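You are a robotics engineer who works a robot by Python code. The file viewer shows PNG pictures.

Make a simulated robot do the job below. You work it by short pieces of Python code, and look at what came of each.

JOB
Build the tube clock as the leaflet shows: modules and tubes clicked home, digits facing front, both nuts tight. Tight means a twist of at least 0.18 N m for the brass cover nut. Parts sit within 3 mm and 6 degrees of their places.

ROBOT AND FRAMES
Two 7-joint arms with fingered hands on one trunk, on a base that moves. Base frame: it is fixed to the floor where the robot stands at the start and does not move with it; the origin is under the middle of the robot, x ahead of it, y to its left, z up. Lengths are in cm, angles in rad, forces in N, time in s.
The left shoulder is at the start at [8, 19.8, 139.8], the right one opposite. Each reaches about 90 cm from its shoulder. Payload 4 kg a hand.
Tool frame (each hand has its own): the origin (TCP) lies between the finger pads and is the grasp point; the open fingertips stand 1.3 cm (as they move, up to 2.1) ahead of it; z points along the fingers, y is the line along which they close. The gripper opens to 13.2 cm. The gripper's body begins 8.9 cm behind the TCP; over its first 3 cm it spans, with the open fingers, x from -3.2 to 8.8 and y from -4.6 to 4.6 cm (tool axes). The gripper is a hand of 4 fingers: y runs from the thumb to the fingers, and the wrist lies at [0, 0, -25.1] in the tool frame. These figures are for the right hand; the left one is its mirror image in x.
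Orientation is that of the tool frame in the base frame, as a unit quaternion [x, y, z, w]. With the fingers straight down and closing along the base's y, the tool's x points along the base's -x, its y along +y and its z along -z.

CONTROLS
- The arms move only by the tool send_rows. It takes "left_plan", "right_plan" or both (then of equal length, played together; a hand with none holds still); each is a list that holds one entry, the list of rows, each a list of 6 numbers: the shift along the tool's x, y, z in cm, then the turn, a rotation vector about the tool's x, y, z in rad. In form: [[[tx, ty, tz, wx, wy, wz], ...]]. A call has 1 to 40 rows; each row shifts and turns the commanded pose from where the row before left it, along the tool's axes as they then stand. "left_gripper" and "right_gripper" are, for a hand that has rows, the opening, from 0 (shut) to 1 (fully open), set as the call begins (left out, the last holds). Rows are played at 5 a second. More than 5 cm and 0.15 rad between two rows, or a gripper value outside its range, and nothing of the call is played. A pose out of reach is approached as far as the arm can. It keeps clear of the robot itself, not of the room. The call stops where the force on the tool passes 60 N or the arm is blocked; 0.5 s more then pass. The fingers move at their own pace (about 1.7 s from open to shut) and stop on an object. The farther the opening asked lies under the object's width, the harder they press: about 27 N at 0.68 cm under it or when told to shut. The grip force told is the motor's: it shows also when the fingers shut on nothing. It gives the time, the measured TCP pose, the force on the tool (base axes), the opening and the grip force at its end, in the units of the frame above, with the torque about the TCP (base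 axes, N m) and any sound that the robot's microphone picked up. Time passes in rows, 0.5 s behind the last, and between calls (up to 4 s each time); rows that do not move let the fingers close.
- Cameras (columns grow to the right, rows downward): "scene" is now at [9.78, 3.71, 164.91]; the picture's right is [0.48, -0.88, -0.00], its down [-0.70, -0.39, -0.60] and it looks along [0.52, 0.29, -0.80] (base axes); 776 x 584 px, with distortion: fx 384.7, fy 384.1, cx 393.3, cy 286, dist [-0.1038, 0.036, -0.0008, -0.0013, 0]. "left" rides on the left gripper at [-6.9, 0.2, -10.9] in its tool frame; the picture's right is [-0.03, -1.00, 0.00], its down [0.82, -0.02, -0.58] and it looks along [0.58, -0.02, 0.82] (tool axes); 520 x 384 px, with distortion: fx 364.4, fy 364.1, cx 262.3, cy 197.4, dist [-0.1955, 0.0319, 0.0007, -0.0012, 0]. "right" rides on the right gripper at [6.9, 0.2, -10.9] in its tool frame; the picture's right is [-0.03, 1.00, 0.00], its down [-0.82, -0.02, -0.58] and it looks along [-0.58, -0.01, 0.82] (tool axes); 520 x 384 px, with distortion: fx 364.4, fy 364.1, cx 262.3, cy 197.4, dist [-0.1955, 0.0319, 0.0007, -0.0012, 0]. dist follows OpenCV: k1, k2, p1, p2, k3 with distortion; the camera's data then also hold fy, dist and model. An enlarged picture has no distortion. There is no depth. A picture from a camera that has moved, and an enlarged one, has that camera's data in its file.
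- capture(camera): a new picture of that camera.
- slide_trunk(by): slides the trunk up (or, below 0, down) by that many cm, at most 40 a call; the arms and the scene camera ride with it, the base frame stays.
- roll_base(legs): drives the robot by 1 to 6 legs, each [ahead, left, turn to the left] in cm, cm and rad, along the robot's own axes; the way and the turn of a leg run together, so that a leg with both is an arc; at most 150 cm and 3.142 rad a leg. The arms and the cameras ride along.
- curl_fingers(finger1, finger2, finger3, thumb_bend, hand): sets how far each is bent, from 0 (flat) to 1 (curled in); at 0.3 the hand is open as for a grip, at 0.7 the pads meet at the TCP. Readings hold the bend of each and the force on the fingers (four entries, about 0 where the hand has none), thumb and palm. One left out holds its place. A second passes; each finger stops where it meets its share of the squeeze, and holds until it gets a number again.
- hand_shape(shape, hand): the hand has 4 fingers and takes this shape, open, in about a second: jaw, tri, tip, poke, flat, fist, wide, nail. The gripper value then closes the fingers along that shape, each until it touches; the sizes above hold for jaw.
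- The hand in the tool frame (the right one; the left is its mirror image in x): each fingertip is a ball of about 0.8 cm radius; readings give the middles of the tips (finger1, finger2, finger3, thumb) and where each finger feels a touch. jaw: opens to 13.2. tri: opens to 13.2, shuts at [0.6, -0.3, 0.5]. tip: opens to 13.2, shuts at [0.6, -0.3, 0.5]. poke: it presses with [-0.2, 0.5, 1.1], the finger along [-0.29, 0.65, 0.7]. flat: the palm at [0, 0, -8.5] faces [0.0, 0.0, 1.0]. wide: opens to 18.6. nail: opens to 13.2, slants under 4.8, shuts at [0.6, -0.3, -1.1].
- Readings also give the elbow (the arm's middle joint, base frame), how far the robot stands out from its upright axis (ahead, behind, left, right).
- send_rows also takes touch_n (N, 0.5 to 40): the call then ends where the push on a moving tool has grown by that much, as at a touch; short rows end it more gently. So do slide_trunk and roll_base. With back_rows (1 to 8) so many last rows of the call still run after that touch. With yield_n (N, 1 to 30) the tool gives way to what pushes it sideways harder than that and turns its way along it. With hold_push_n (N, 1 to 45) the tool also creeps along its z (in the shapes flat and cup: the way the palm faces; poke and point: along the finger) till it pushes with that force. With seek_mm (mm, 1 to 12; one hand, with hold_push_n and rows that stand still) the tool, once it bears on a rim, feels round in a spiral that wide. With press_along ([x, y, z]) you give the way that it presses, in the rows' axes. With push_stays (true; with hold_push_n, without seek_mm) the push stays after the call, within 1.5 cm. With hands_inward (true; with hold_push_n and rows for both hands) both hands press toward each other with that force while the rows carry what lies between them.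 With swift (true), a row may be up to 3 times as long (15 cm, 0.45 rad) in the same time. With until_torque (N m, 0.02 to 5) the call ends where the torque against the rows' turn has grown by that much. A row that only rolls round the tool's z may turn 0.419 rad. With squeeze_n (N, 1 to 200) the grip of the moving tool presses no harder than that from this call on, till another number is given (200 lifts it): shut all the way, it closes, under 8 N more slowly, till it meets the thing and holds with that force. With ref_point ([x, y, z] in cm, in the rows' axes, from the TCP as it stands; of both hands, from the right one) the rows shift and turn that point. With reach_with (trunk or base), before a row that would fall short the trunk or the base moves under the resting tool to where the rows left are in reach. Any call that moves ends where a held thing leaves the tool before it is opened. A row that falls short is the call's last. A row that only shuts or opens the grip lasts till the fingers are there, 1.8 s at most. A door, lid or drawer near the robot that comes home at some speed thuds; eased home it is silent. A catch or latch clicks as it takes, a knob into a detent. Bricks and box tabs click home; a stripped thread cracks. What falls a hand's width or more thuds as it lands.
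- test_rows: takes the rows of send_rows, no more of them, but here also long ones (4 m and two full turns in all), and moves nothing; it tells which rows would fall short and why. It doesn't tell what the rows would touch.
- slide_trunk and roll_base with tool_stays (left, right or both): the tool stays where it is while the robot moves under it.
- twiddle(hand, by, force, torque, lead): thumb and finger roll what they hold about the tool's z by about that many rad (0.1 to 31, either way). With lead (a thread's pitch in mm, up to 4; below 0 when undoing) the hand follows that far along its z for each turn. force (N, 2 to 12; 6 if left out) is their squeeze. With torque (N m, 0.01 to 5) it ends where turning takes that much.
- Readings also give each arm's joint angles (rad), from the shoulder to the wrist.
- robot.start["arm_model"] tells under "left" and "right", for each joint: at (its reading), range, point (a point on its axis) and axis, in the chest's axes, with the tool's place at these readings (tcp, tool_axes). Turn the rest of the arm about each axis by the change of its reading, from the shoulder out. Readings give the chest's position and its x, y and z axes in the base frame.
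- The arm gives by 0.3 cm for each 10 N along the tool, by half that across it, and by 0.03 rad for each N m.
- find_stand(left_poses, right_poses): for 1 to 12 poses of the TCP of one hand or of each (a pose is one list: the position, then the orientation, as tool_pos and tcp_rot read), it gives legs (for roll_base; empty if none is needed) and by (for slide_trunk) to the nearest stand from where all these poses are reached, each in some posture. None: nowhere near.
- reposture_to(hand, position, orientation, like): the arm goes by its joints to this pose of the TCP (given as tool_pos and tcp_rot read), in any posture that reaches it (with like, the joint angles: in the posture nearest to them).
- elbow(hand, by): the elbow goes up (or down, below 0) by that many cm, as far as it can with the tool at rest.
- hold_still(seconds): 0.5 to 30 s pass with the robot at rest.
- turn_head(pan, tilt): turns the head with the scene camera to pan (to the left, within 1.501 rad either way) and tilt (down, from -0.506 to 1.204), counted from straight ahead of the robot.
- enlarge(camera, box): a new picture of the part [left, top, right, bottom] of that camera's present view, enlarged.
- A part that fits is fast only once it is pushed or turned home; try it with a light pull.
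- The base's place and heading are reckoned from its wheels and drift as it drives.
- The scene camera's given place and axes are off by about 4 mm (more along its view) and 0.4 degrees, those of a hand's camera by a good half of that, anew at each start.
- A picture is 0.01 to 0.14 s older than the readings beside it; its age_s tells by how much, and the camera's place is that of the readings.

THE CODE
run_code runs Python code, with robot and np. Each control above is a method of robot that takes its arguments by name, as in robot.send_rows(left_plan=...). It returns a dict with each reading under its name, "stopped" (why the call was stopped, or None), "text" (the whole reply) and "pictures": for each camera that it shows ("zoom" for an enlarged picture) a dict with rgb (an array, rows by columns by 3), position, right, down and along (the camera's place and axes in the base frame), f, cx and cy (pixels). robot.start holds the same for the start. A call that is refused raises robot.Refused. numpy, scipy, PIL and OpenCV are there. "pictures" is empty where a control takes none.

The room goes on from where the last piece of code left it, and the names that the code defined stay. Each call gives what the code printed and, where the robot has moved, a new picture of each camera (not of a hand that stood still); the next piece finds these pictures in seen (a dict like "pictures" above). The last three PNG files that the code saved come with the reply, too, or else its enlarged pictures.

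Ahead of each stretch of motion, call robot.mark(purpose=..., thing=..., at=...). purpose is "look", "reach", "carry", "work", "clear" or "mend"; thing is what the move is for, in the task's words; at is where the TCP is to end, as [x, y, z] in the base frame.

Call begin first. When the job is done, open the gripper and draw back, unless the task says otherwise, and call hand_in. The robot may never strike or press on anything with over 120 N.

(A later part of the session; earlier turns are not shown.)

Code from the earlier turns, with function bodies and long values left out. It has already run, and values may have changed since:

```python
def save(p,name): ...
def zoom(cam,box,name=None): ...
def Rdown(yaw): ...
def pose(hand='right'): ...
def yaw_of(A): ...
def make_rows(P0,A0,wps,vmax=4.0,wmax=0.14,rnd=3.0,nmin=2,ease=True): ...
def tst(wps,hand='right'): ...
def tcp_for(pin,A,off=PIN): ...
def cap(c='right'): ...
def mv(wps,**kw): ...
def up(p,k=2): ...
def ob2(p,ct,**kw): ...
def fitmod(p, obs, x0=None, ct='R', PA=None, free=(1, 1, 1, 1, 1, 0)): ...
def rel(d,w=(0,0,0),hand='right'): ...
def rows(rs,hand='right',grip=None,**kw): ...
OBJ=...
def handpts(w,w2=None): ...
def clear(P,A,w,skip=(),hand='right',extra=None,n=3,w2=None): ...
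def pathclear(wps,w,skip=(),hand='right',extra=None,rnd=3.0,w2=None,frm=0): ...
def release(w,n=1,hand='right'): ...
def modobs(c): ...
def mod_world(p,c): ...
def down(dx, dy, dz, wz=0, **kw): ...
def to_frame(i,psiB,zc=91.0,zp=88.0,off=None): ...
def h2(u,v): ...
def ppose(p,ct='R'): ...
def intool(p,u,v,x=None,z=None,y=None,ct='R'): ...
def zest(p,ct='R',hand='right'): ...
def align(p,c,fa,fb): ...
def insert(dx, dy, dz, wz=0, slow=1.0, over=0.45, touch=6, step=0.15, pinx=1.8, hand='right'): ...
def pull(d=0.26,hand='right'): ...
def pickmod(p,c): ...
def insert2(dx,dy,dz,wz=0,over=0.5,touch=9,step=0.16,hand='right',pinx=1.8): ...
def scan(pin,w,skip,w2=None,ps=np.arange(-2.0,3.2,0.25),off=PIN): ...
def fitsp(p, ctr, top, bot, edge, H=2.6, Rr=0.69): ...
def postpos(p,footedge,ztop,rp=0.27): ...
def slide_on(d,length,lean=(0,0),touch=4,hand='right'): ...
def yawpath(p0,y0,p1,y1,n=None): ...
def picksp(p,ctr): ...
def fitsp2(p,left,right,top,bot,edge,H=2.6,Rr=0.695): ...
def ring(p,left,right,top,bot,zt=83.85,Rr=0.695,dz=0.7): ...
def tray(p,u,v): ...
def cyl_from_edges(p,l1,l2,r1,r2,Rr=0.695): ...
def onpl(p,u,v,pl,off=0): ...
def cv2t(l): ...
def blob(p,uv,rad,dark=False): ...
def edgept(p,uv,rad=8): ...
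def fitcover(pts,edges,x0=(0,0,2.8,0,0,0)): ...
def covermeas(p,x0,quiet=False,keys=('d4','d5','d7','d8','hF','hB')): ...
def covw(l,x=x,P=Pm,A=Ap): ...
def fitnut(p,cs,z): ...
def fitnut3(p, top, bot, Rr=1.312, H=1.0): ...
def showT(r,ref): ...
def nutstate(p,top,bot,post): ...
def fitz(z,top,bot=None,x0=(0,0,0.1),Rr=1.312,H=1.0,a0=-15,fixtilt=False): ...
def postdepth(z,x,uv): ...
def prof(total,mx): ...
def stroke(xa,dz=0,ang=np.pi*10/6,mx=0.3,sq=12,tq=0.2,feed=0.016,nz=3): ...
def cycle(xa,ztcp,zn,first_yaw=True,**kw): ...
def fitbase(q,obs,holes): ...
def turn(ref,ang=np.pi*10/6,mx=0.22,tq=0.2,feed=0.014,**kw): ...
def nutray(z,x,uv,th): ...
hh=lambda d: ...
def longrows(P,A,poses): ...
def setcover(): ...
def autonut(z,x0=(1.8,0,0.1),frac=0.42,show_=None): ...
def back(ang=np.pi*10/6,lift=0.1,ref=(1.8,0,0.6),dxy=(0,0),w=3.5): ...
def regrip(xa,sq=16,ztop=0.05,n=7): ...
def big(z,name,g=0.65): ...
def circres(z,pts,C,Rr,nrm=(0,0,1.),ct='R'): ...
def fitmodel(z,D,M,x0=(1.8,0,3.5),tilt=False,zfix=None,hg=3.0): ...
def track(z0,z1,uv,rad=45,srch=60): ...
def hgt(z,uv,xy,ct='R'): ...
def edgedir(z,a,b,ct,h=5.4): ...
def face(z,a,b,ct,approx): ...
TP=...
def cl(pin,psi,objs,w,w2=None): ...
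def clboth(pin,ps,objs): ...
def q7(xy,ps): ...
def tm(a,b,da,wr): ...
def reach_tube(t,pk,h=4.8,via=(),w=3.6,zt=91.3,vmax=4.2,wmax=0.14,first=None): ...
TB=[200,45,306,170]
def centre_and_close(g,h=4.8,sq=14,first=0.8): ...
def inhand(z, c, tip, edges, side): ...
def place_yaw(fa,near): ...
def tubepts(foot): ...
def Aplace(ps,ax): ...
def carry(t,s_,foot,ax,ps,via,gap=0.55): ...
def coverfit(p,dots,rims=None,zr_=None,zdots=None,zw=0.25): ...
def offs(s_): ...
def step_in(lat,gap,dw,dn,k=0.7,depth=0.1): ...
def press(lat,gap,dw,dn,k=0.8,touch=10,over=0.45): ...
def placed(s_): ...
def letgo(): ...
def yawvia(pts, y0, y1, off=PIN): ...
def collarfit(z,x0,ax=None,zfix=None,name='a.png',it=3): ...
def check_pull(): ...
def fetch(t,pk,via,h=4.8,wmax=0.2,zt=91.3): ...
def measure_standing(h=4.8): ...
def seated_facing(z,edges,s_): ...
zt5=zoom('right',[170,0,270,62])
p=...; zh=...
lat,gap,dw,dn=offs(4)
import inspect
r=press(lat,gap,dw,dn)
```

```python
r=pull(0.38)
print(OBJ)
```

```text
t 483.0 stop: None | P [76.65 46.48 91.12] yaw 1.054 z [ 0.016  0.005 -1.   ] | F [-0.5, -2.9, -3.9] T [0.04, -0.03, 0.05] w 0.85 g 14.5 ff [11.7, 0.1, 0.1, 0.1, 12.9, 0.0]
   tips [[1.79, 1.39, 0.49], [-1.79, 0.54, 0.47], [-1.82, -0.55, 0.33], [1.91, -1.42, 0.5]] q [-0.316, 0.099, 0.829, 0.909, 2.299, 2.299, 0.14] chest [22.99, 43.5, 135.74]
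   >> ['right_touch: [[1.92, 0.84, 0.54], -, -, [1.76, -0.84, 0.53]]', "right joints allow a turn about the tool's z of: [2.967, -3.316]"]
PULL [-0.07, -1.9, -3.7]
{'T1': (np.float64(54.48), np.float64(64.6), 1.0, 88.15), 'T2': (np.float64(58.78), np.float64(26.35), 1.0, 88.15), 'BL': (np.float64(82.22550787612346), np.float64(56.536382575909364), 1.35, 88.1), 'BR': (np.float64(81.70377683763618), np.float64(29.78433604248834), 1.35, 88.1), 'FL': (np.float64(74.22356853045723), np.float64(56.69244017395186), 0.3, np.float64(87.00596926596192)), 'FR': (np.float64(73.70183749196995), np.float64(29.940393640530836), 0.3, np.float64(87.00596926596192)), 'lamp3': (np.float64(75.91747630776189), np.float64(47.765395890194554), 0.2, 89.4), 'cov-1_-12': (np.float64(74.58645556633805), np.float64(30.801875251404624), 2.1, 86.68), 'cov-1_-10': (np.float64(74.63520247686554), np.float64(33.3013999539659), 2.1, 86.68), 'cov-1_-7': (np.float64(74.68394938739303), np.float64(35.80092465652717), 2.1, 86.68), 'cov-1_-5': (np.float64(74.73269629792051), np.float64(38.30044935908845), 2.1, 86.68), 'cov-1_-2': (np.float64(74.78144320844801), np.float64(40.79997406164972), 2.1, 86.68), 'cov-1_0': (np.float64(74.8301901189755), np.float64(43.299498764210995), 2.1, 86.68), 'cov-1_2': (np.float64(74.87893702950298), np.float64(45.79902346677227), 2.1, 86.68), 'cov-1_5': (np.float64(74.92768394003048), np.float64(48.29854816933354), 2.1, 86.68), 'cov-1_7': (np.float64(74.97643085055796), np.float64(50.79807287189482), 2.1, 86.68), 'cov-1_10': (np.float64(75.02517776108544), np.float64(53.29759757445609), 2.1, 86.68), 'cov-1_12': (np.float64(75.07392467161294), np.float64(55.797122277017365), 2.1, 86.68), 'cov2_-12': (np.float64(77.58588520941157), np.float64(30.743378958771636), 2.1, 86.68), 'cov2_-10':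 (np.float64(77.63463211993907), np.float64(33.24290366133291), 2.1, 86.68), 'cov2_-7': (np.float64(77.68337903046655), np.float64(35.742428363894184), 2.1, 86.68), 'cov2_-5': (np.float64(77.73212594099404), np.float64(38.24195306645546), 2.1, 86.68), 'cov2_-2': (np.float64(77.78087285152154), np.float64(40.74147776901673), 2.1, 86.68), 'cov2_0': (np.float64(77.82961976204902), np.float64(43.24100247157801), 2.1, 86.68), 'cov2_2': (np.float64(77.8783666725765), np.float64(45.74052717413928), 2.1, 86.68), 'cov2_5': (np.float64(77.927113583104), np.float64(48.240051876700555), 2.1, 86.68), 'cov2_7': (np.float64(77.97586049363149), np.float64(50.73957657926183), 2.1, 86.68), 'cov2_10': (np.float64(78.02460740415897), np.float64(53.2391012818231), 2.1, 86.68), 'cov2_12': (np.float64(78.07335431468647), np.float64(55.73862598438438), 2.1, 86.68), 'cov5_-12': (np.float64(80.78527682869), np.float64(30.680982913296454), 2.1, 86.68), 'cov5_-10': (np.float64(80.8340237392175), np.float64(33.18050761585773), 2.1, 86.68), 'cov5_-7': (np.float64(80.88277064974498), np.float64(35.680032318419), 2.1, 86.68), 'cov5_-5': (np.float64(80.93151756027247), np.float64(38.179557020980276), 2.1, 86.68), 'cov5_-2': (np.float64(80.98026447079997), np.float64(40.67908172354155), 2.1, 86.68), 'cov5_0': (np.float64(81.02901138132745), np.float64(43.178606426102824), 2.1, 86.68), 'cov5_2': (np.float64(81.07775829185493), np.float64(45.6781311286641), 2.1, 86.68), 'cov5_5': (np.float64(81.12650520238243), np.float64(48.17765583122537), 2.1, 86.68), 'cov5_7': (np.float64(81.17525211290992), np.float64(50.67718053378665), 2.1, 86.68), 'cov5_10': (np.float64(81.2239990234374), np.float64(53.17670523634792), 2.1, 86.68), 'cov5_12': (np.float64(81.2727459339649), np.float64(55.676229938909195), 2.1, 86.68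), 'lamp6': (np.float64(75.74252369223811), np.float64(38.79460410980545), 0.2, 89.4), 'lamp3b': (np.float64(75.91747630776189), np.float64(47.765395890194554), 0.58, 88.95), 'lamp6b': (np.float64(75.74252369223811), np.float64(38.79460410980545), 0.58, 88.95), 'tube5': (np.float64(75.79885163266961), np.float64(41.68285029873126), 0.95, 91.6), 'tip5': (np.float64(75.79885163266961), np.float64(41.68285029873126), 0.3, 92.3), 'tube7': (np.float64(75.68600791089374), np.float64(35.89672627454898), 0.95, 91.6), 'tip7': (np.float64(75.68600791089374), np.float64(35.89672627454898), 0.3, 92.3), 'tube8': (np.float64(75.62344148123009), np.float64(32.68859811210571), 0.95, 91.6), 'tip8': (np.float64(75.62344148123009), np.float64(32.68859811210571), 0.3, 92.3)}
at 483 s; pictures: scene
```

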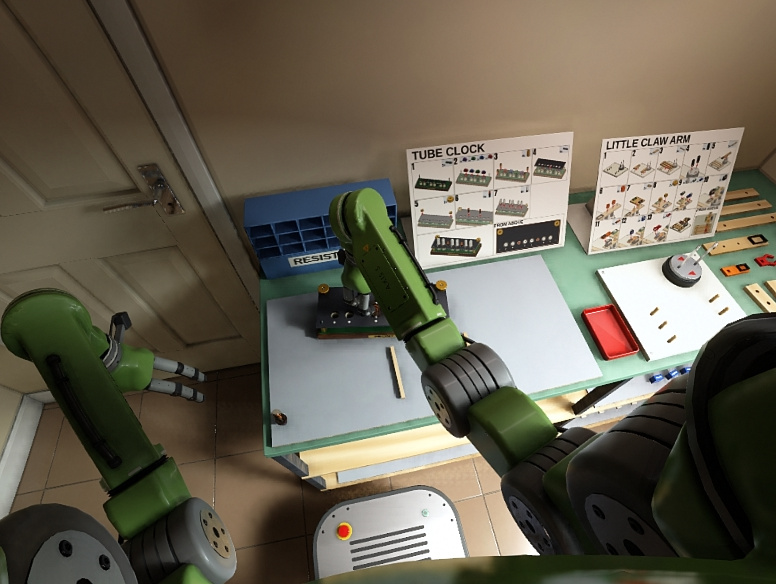

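```python
placed(4)
P,A=pose(); y0=yaw_of(A); print(TP)
for pk in (-1.17,-1.0,-1.35):
  for zt in (90.3,91.0):
    via=[(P+[0,0,2.9],y0)]+yawvia([([74.0,44.0,94.7],0.03),([68,38.5,94.0],0.35),([61.5,29.5,zt+1.2],0.85)],y0,pk)
    pin=np.r_[TP['T2'],81.07+4.8]
    wps=via+[(tcp_for([*TP['T2'],zt],pk),pk),(tcp_for(pin,pk),pk)]
    ps=pk+2.875
    w2=wps+[(tcp_for([*TP['T2'],89.5],pk),pk)]+yawvia([([64,33,92.5],0.3),([69.5,44,94],0.75),([74,50,94.2],0.97),([75.97,50.66,93.6],1),([75.97,50.66,90],1)],pk,ps)
    print(pk,zt,tst(wps),tst(w2))
```

```text
{'T1': array([54.48, 64.6 ]), 'T2': array([58.78, 26.35]), 'T3': array([75.62, 18.85]), 'T4': array([86.42,  3.58]), 'T5': array([72.33,  4.52]), 'T6': array([62.6, -0.2])}
Traceback (most recent call last):
  File "code250", line 10, in <module>
    print(pk,zt,tst(wps),tst(w2))
                         ~~~^^^^
  File "code17", line 3, in tst
    t,n=go(wps,hand=hand,test=True); return t.split('\n')[0][:230],n
        ~~^^^^^^^^^^^^^^^^^^^^^^^^^
  File "code16", line 39, in go
    return robot.test_rows(**{hand+'_plan':[rows]})['text'],len(rows)
           ~~~~~~~~~~~~~~~^^^^^^^^^^^^^^^^^^^^^^^^^
Refused: the rows must be a list of 1 to 40 entries
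at 483 s; pictures: scene
```

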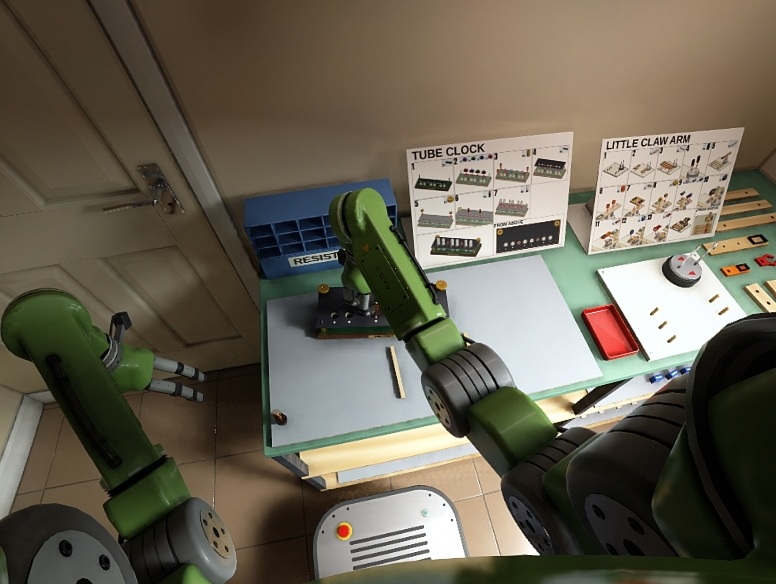

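```python
def tlong(wps,vmax=5,wmax=0.25):
    P,A=pose(); rs,_=make_rows(P,A,[(np.array(p_),Rdown(a) if np.isscalar(a) else a) for p_,a in wps],vmax=vmax,wmax=wmax,rnd=2.0,ease=False)
    return len(rs),robot.test_rows(right_plan=[rs])['text'][:330]
for pk in (-1.17,-1.0,-1.35):
  for zt in (90.3,91.0):
    via=[(P+[0,0,2.9],y0)]+yawvia([([74.0,44.0,94.7],0.03),([68,38.5,94.0],0.35),([61.5,29.5,zt+1.2],0.85)],y0,pk)
    pin=np.r_[TP['T2'],81.07+4.8]
    wps=via+[(tcp_for([*TP['T2'],zt],pk),pk),(tcp_for(pin,pk),pk)]
    ps=pk+2.875
    w2=wps+[(tcp_for([*TP['T2'],89.5],pk),pk)]+yawvia([([64,33,92.5],0.3),([69.5,44,94],0.75),([74,50,94.2],0.97),([75.97,50.66,93.6],1),([75.97,50.66,90],1)],pk,ps)
    print(pk,zt,tst(wps),tlong(w2))
```

```text
-1.17 90.3 ('every row is in reach', 20) (24, 'every row is in reach\nright fingertips at the last pose, as now bent (base frame): [[74.7, 50.5, 90.1], [75.1, 54.2, 90.2], [76.2, 54.3, 90.2], [77.5, 50.8, 90.1]]')
-1.17 91.0 ('every row is in reach', 20) (24, 'every row is in reach\nright fingertips at the last pose, as now bent (base frame): [[74.7, 50.5, 90.2], [75.1, 54.2, 90.3], [76.2, 54.4, 90.3], [77.5, 50.8, 90.2]]')
-1.0 90.3 ('every row is in reach', 19) (23, 'every row is in reach\nright fingertips at the last pose, as now bent (base frame): [[74.7, 50.3, 90.1], [74.5, 54.0, 90.2], [75.6, 54.3, 90.2], [77.4, 51.0, 90.1]]')
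-1.0 91.0 ('every row is in reach', 19) (23, 'every row is in reach\nright fingertips at the last pose, as now bent (base frame): [[74.7, 50.3, 90.2], [74.5, 54.0, 90.3], [75.6, 54.3, 90.3], [77.4, 51.0, 90.2]]')
-1.35 90.3 ('every row is in reach', 21) (24, 'every row is in reach\nright fingertips at the last pose, as now bent (base frame): [[74.6, 50.8, 90.2], [75.7, 54.3, 90.3], [76.8, 54.3, 90.3], [77.4, 50.5, 90.2]]')
-1.35 91.0 ('every row is in reach', 21) (24, 'every row is in reach\nright fingertips at the last pose, as now bent (base frame): [[74.7, 50.8, 90.2], [75.8, 54.4, 90.3], [76.8, 54.3, 90.3], [77.5, 50.6, 90.2]]')
at 483 s; pictures: scene
```

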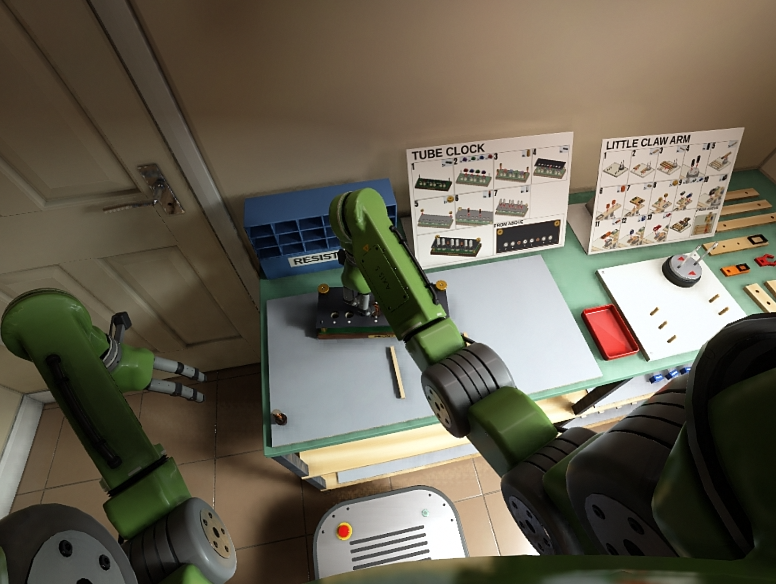

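```python
r=letgo()
P,A=pose(); y0=yaw_of(A); pk=-1.25
via=yawvia([([74.6,44.4,94.8],0.02),([68,38.5,94.2],0.35),([61.5,29.5,92.2],0.85)],y0,pk)
out=fetch('T2',pk,via,h=4.8,wmax=0.2,zt=91.0)
if out is not None: big(out[0],'a.png',0.5)
```

```text
t 486.3 stop: None | P [76.7  46.61 94.2 ] yaw 1.054 z [ 0.016  0.005 -1.   ] | F [-0.2, -0.3, 0.4] T [0.02, 0.01, -0.01] w 3.21 g 0.1 ff [0.0, 0.0, 0.0, 0.0, 0.1, 0.1]
   tips [[1.82, 2.38, 0.52], [-1.9, 2.36, 0.52], [-1.84, -2.26, 0.43], [1.92, -2.37, 0.45]] q [-0.319, 0.091, 0.918, 0.89, 2.222, 2.407, 0.066] chest [22.86, 43.53, 135.56]
   >> ["right joints allow a turn about the tool's z of: [3.316, -3.316]"]
[(0.75, 'T2'), (1.35, 'tip5'), (1.81, 'tip4'), (2.0, 'tube4')] ('every row is in reach', 20)
16 every row is in reach
right fingertips at the last pose, as now bent (base frame): [[61.1, 27.1, 85.8], [62.1, 23.6, 85.9], [57.8, 22.2, 85.9], [56.5, 25.6, 85.8]]
t 489.9 stop: None | P [59.4  24.59 86.4 ] yaw -1.247 z [ 0.001  0.004 -1.   ] | F [0.0, 0.0, 0.5] T [0.0, 0.01, 0.01] w 3.64 g 0.0 ff [0.1, 0.0, 0.0, 0.0, 0.1, 0.0]
   tips [[1.83, 2.64, 0.49], [-1.81, 2.58, 0.5], [-1.78, -2.58, 0.49], [1.96, -2.61, 0.44]] q [0.173, -0.424, 0.384, 1.986, 2.131, 2.538, 1.78] chest [22.89, 43.45, 135.86]
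   >> ["right joints allow a turn about the tool's z of: [1.222, -0.873]"]
collar top [1.866 0.041 3.291] med res px 0.20
collar top [1.868 0.041 3.289] med res px 0.16
grip pt [1.872 0.041 0.529]
at 490 s; pictures: scene, right, a.png
```

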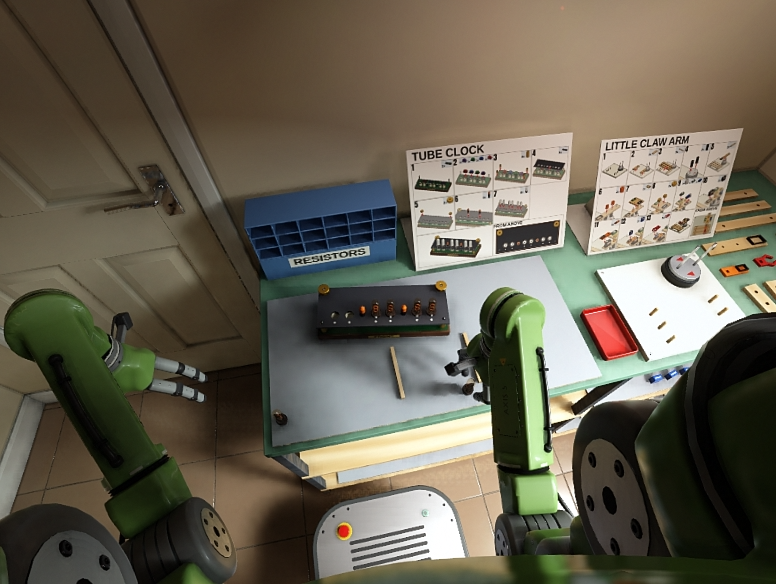

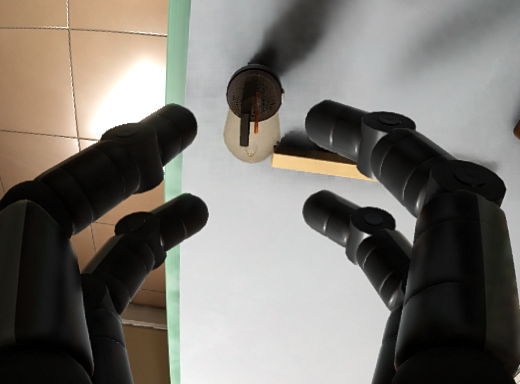

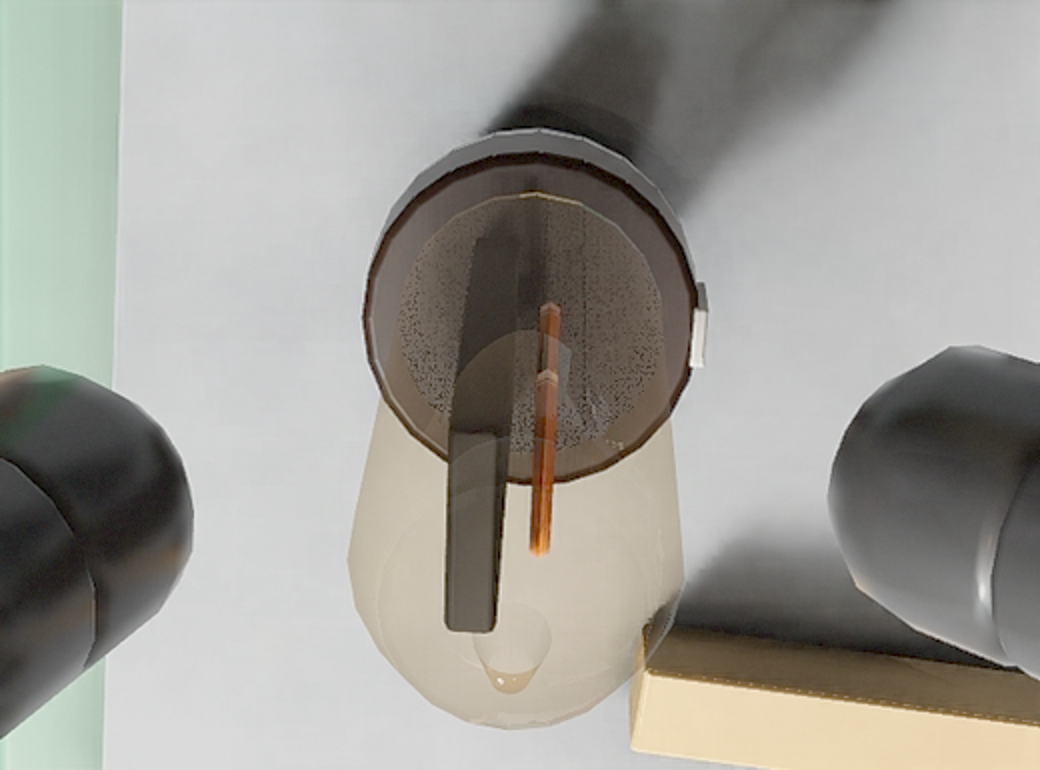

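```python
out=centre_and_close(out[3],h=4.8,first=0.75)
if out is not None: big(out[0],'a.png',0.5)
```

```text
t 490.8 stop: None | P [59.3  24.69 86.39] yaw -1.247 z [ 0.002  0.003 -1.   ] | F [-0.2, -0.1, 1.0] T [0.0, -0.01, 0.01] w 2.44 g 0.0 ff [0.0, 0.1, 0.0, 0.1, 0.0, 0.0]
   tips [[1.74, 2.0, 0.52], [-1.74, 2.06, 0.45], [-1.84, -2.08, 0.44], [1.92, -2.04, 0.43]] q [0.168, -0.424, 0.382, 1.99, 2.135, 2.534, 1.789] chest [22.89, 43.45, 135.86]
   >> ["right joints allow a turn about the tool's z of: [1.222, -2.793]"]
collar top [ 1.736 -0.006  3.287] med res px 0.25
collar top [ 1.737 -0.005  3.285] med res px 0.22
grip pt [1.736 0.003 0.525]
t 491.3 stop: None | P [59.26 24.66 86.32] yaw -1.247 z [ 0.002  0.003 -1.   ] | F [0.3, 0.1, -0.1] T [0.03, -0.01, -0.04] w 2.55 g 0.1 ff [0.0, 0.1, 0.0, 0.1, 0.1, 0.1]
   tips [[1.78, 2.02, 0.54], [-1.81, 2.12, 0.47], [-1.81, -2.15, 0.53], [1.9, -2.15, 0.59]] q [0.169, -0.424, 0.38, 1.99, 2.136, 2.531, 1.789] chest [22.89, 43.45, 135.86]
   >> ["right joints allow a turn about the tool's z of: [1.222, -2.793]"]
collar top [1.758 0.002 3.257] med res px 0.30
collar top [1.758 0.003 3.256] med res px 0.15
grip pt [1.758 0.015 0.496]
t 493.1 stop: None | P [59.27 24.65 86.32] yaw -1.247 z [ 0.002  0.003 -1.   ] | F [0.2, 0.6, -0.9] T [-0.03, 0.02, -0.01] w 0.7 g 6.2 ff [6.0, 0.1, 0.1, 0.0, 6.1, 0.1]
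   tips [[1.78, 1.48, 0.59], [-1.75, 0.66, 0.34], [-1.73, -0.5, 0.49], [1.95, -1.4, 0.54]] q [0.169, -0.424, 0.38, 1.99, 2.136, 2.531, 1.789] chest [22.9, 43.45, 135.86]
   >> ['right_touch: [[1.76, 0.97, 0.65], -, -, [1.95, -0.75, 0.58]]', "right joints allow a turn about the tool's z of: [1.222, -2.793]"]
t 493.8 stop: None | P [59.26 24.65 86.32] yaw -1.247 z [ 0.002  0.003 -1.   ] | F [0.3, -0.8, -0.3] T [-0.01, -0.01, 0.01] w 0.72 g 15.0 ff [13.0, 0.0, 0.1, 0.0, 13.0, 0.1]
   tips [[1.78, 1.48, 0.59], [-1.82, 0.65, 0.38], [-1.83, -0.36, 0.34], [1.89, -1.26, 0.45]] q [0.169, -0.424, 0.38, 1.99, 2.136, 2.531, 1.789] chest [22.9, 43.45, 135.86]
   >> ['right_touch: [[1.8, 1.01, 0.47], -, -, [1.9, -0.75, 0.52]]', "right joints allow a turn about the tool's z of: [1.222, -2.793]"]
collar top [ 1.811 -0.005  3.168] med res px 0.24
collar top [ 1.807 -0.007  3.182] med res px 0.18
grip pt [1.807 0.004 0.422]
at 494 s; pictures: scene, right, a.png
```

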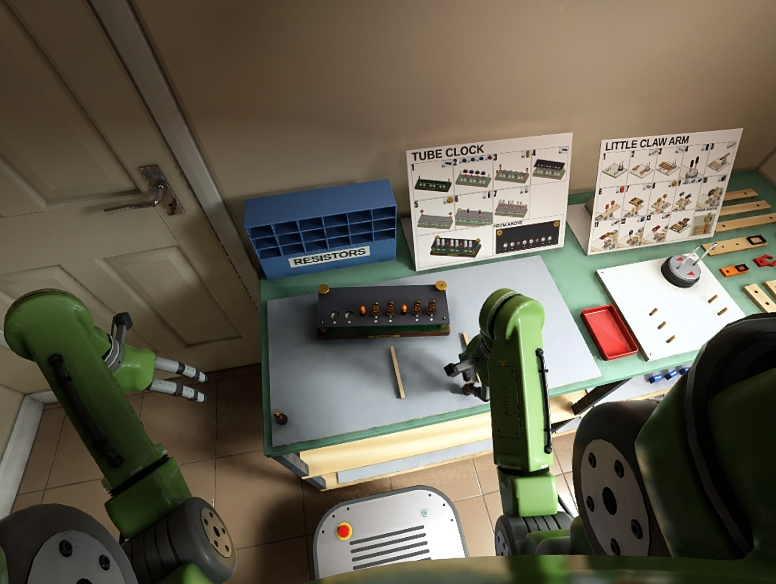

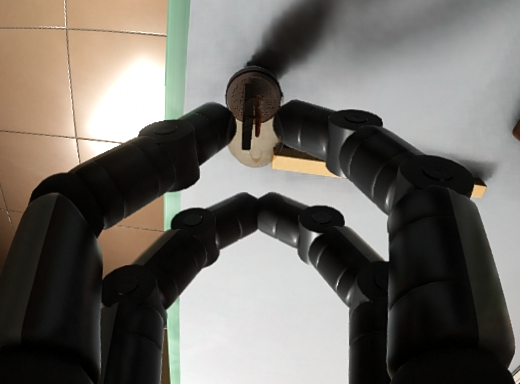

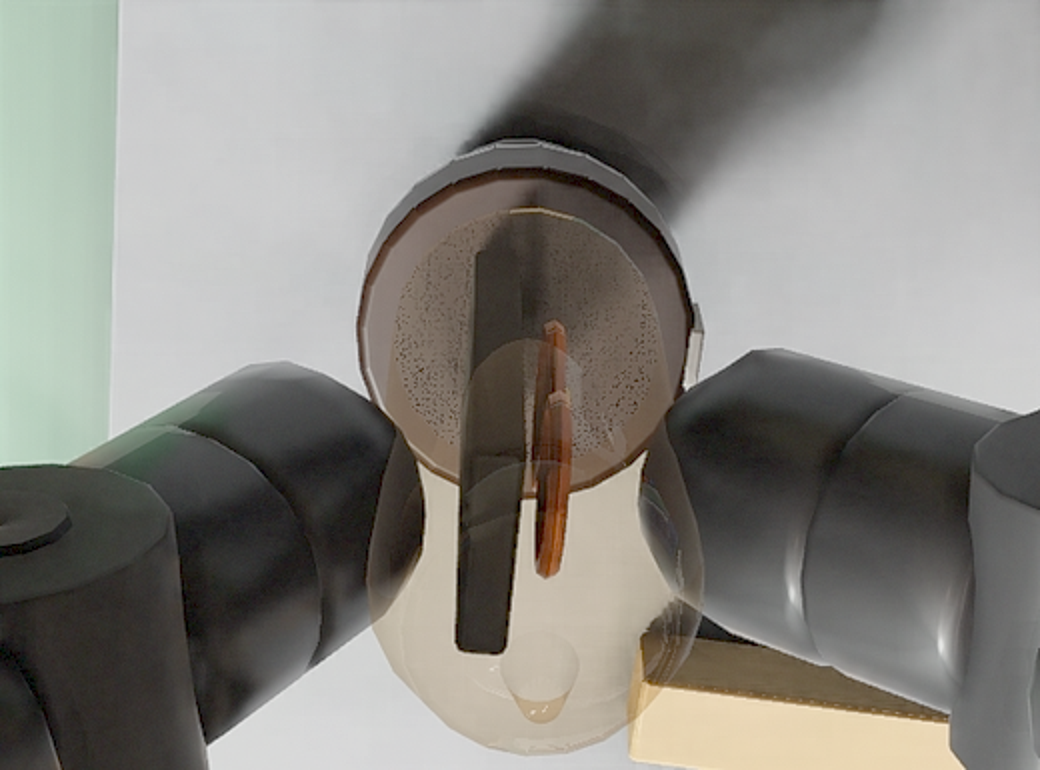

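```python
z,c,ax,g=out
import cv2
from PIL import Image
im=cv2.resize(z['rgb'],None,fx=2,fy=2,interpolation=cv2.INTER_CUBIC); print(im.shape)
cr=im[400:760,400:640].astype(float); cr=(np.clip(cr/140,0,1)**0.6*255).astype(np.uint8)
Image.fromarray(cv2.resize(cr,None,fx=3,fy=3,interpolation=cv2.INTER_CUBIC)).save('b.png')
```

```text
(770, 1040, 3)
at 494 s; pictures: b.png
```

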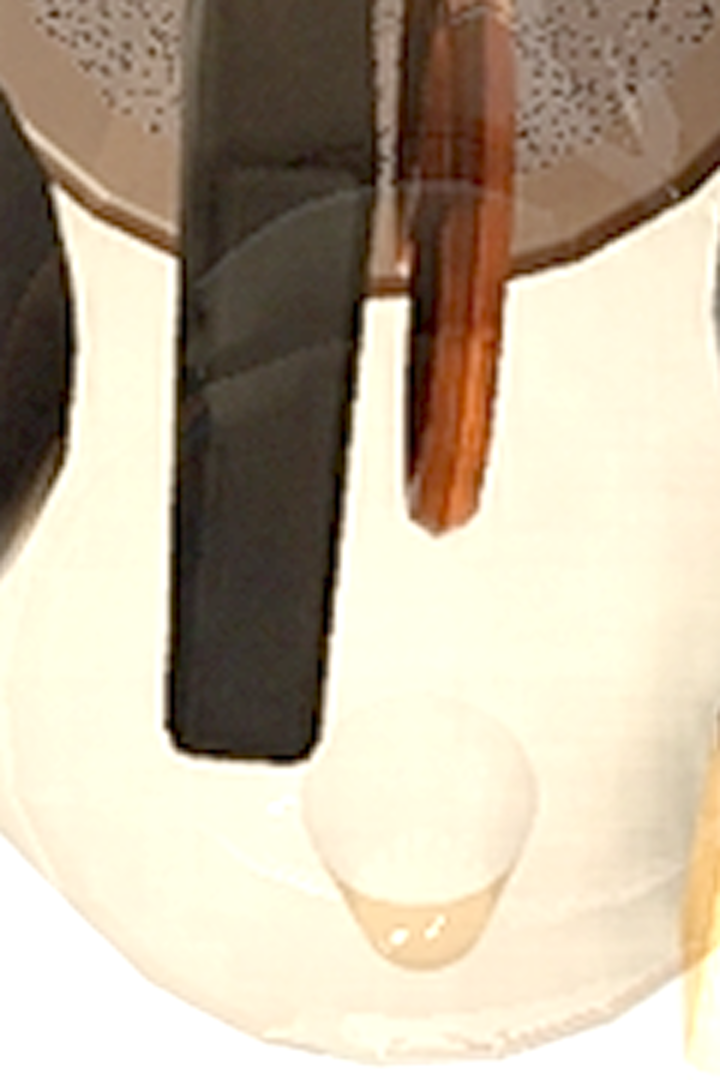

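```python
foot,ax,fa=inhand(z,c,(540,710),[((471.7,458.3),(456.7,648.3)),((524,460),(506.7,648.3))],(0,1,0))
ps=place_yaw(fa,1.65); print(ps)
P,A=pose(); y0=yaw_of(A)
via=[(P+[0.2,0.3,3.5],y0)]+yawvia([([64,34,87.0],0.35),([69.5,45.5,89.0],0.78),([73.5,50.6,89.3],0.97)],y0,ps,off=foot)
wps,pc_=carry('T2',2,foot,ax,ps,via)
```

```text
axis [-0.006  0.037 -0.999] foot [ 1.819 -0.083  5.22 ] grip [1.792 0.093 0.502] facing in tool [1.702 1.7  ] edge len 1.14
1.6817702345711076
[(0.55, 'cov-1_7'), (0.55, 'cov2_7'), (0.64, 'cov-1_5'), (1.23, 'lamp3b')] ('every row is in reach', 24)
at 494 s; pictures: scene
```

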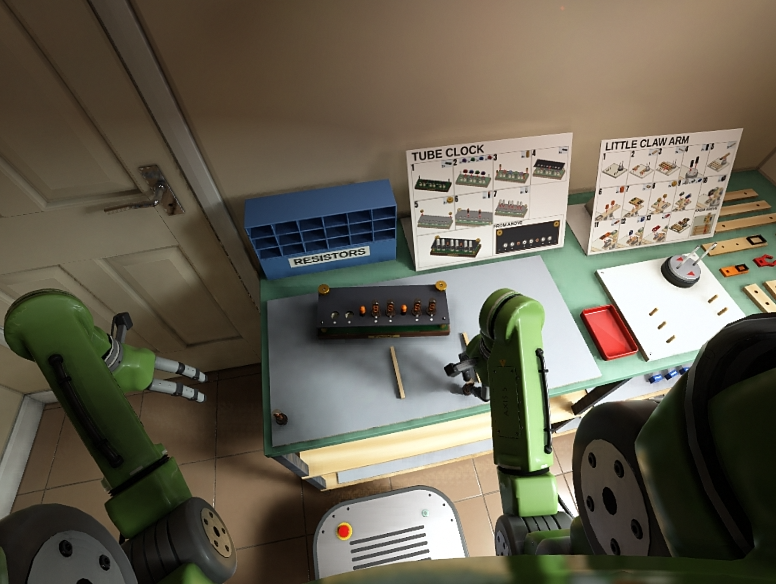

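```python
del OBJ['T2']
robot.mark(purpose='carry',thing='digit tube',at=[float(v) for v in wps[-1][0]])
r=mv(wps,vmax=3.5,rnd=2.0)
p=cap('right'); save(up(p),'b.png'); zh=zoom('right',TB); big(zh,'a.png',0.5)
```

```text
t 499.3 stop: None | P [76.03 52.29 92.38] yaw 1.673 z [-0.042 -0.002 -0.999] | F [0.2, -0.3, 0.5] T [-0.03, 0.0, -0.01] w 0.72 g 14.0 ff [13.3, 0.0, 0.0, 0.0, 13.3, 0.0]
   tips [[1.83, 1.47, 0.5], [-1.82, 0.65, 0.38], [-1.83, -0.36, 0.34], [1.89, -1.26, 0.45]] q [-0.414, 0.271, 0.757, 0.789, 2.29, 2.347, -0.412] chest [22.92, 43.6, 135.41]
   >> ['right_touch: [[1.76, 0.96, 0.54], -, -, [1.94, -0.8, 0.48]]', "right joints allow a turn about the tool's z of: [3.491, -2.793]"]
at 499 s; pictures: scene, right, b.png, a.png
```

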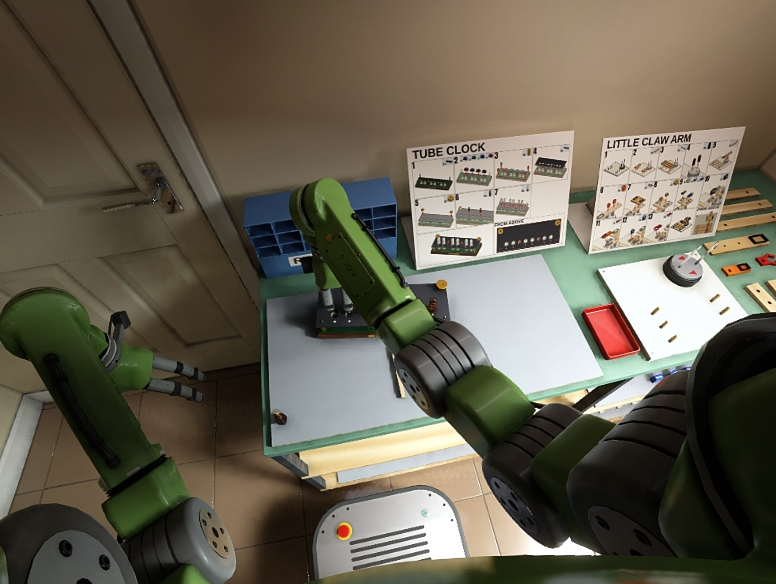

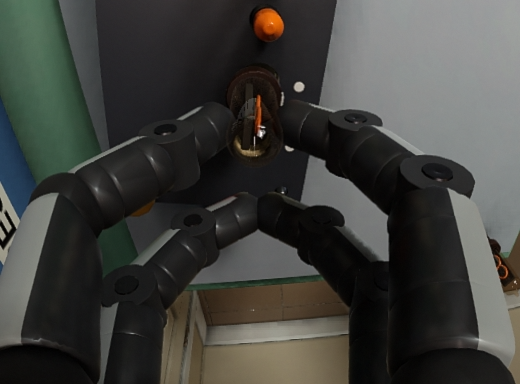

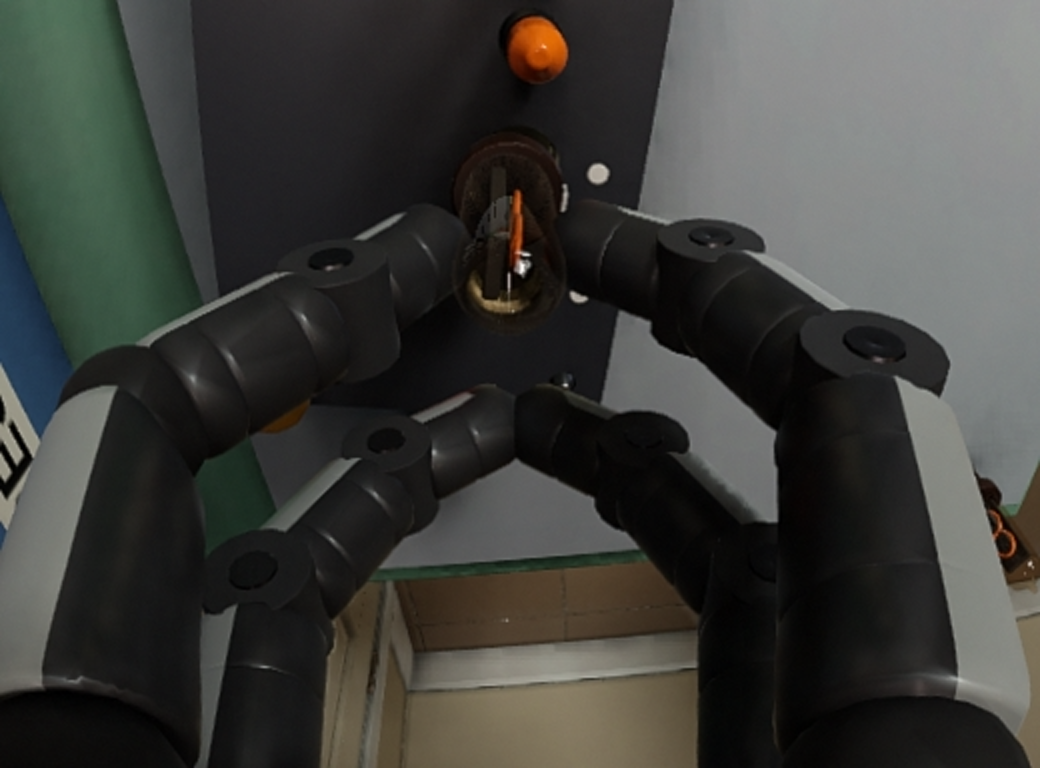

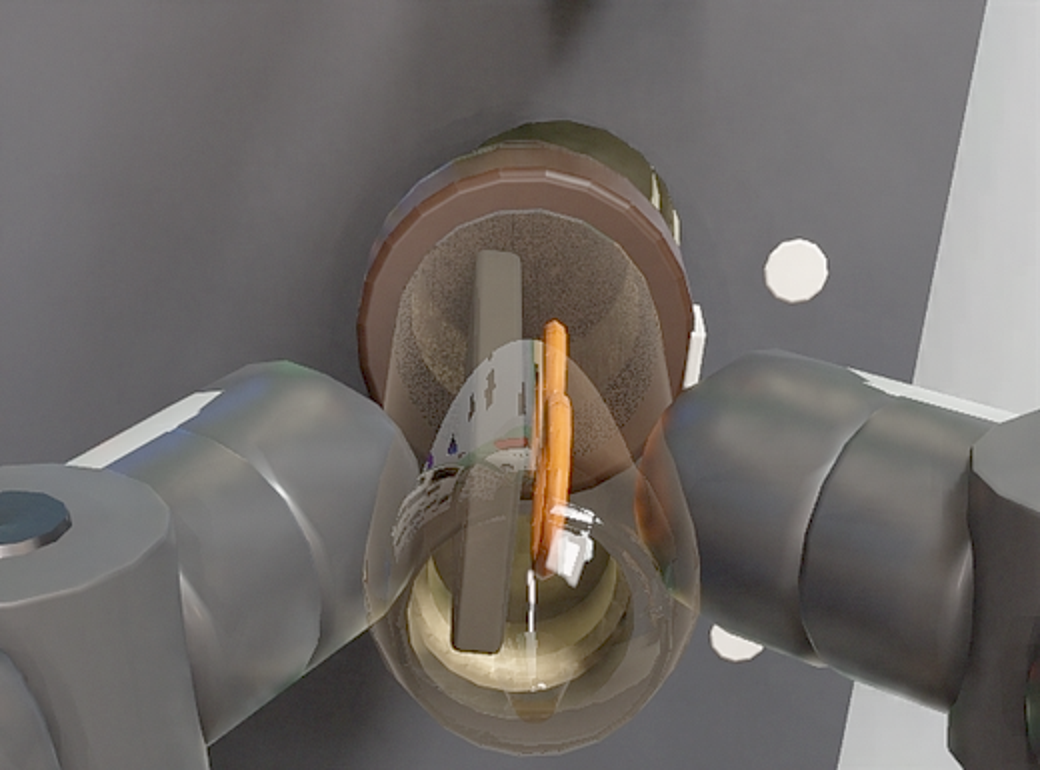

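```python
H,front,xc=coverfit(p,{2:(598,174),1:(578.5,294)},{2:[(562,121),(525,125),(495,138),(600,128),(640,153),(665,185),(679,225)],1:[(520,690),(470,678),(430,645),(410,602),(570,683)]},zh); lat,gap,dw,dn=offs(2)
H,front,xc=coverfit(p,{2:(598,174),1:(578.5,294)},{2:[(562,121),(525,125),(495,138),(600,128),(640,153),(665,185),(679,225)]},zh); lat,gap,dw,dn=offs(2)
zz=zoom('right',TB); c_,ax_=collarfit(zz,c); print(c,c_)
```

```text
cover [75.683 43.269 -0.021 86.494  0.909] rms 0.046 z by zest 86.52
lateral [-0.15   0.3    0.013] gap 0.61 turn needed -0.004
cover [75.724 43.29  -0.02  86.701  0.977] rms 0.017 z by zest 86.72
lateral [-0.168  0.267  0.012] gap 0.41 turn needed -0.006
collar top [1.802 0.012 3.169] med res px 0.47
[ 1.807 -0.007  3.182] [1.802 0.012 3.169]
at 499 s; pictures: a.png
```

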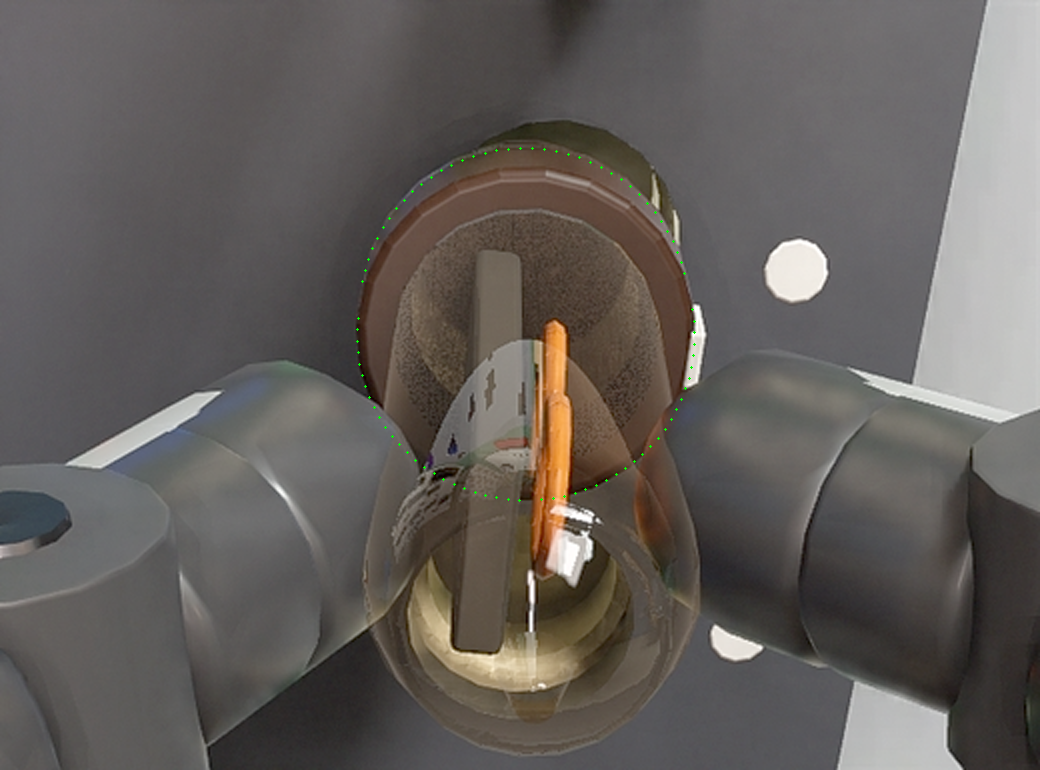

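```python
r=step_in(lat,gap,dw,dn,k=0.8)
p=cap('right'); save(up(p),'b.png'); zh=zoom('right',TB); big(zh,'a.png',0.5)
```

```text
t 500.3 stop: None | P [75.96 52.63 91.76] yaw 1.684 z [-0.041 -0.001 -0.999] | F [0.3, -0.3, -0.3] T [0.02, 0.01, 0.0] w 0.72 g 13.9 ff [13.3, 0.0, 0.0, 0.0, 13.3, 0.1]
   tips [[1.83, 1.47, 0.5], [-1.82, 0.65, 0.38], [-1.83, -0.36, 0.34], [1.89, -1.26, 0.45]] q [-0.419, 0.271, 0.744, 0.794, 2.302, 2.328, -0.401] chest [22.95, 43.63, 135.41]
   >> ['right_touch: [[1.86, 1.06, 0.46], -, -, [1.83, -0.84, 0.53]]', "right joints allow a turn about the tool's z of: [3.491, -2.793]"]
at 500 s; pictures: scene, right, b.png, a.png
```

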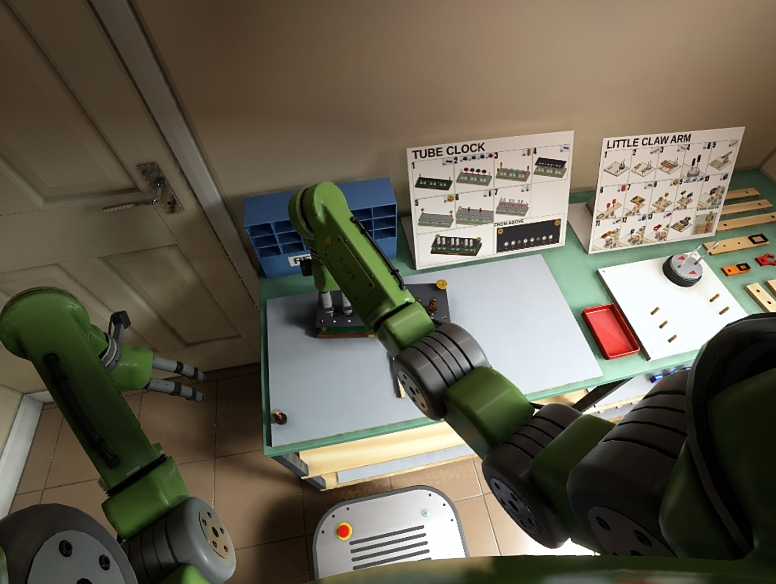

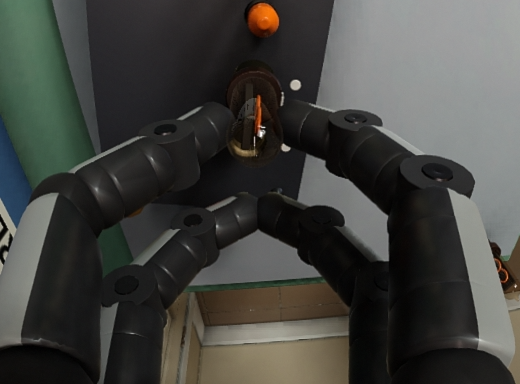

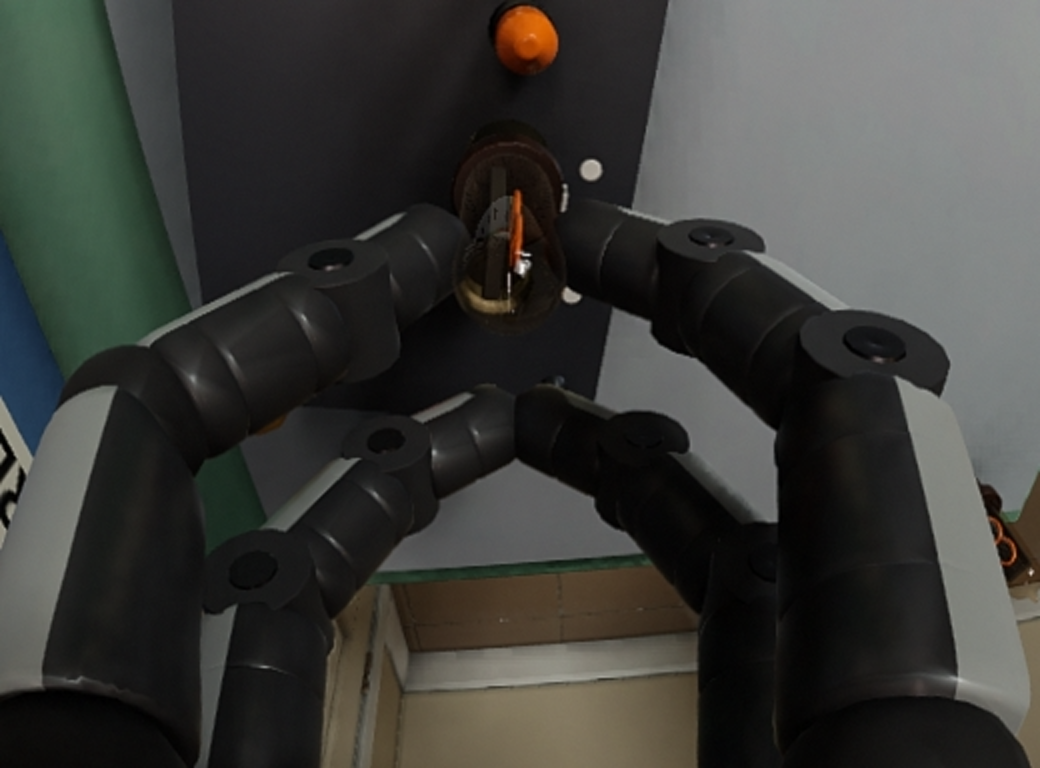

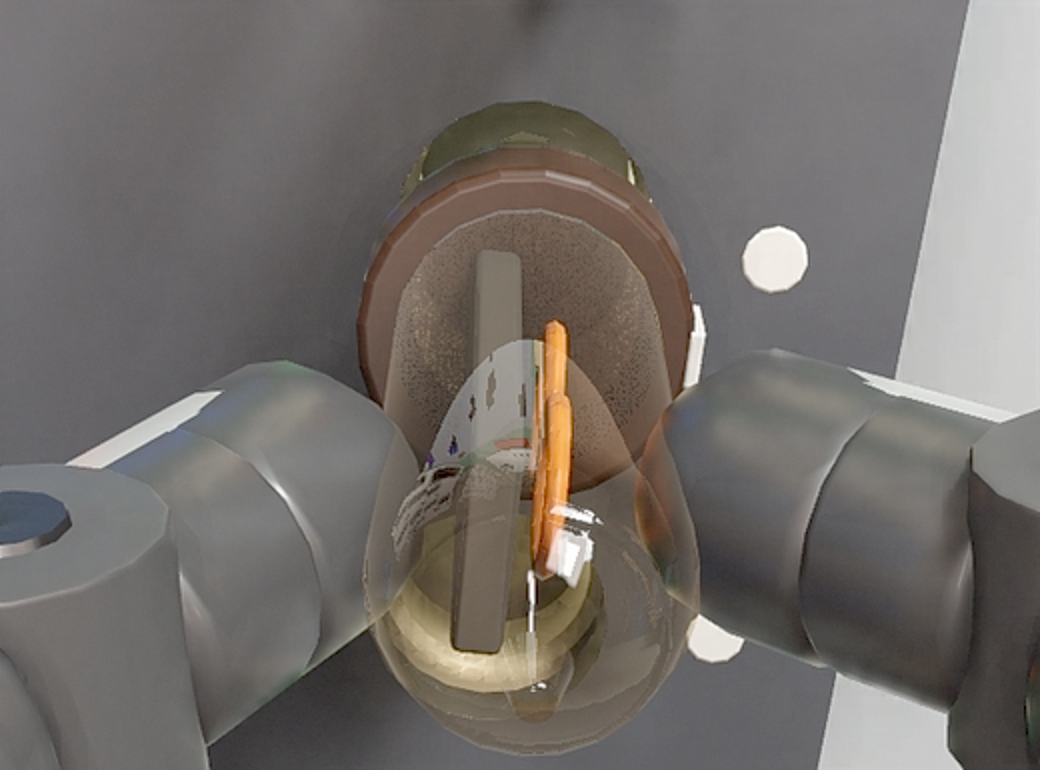

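```python
H,front,xc=coverfit(p,{2:(591,170),1:(571.5,293.5)},{2:[(525,101),(485,106),(445,129),(415,165),(565,107),(605,130),(636,166)]},zh); lat,gap,dw,dn=offs(2)
```

```text
cover [75.802 43.393 -0.02  86.659  0.957] rms 0.007 z by zest 86.66
lateral [0.137 0.043 0.001] gap -0.12 turn needed 0.005
at 500 s; pictures: none, as the robot has not moved
```

```python
P,A=pose()
robot.mark(purpose='work',thing='digit tube',at=[float(P[0]),float(P[1]-0.1),float(P[2]-1.4)])
r=press(lat,gap,dw,dn,k=0.7)
```

```text
t 503.3 stop: None | P [75.95 52.37 90.37] yaw 1.681 z [-0.037 -0.005 -0.999] | F [-0.6, -2.6, 7.4] T [-0.13, 0.01, 0.0] w 0.75 g 13.9 ff [16.1, 0.1, 0.1, 0.0, 14.6, 0.1]
   tips [[1.83, 1.47, 0.5], [-1.82, 0.65, 0.38], [-1.83, -0.36, 0.34], [1.89, -1.26, 0.45]] q [-0.419, 0.279, 0.696, 0.801, 2.334, 2.276, -0.367] chest [22.8, 43.5, 135.33]
   >> ['right_touch: [[1.84, 0.95, 0.54], -, -, [1.93, -0.78, 0.47]]', "right joints allow a turn about the tool's z of: [3.491, -2.793]", 'heard: snap']
at 503 s; pictures: scene, right
```

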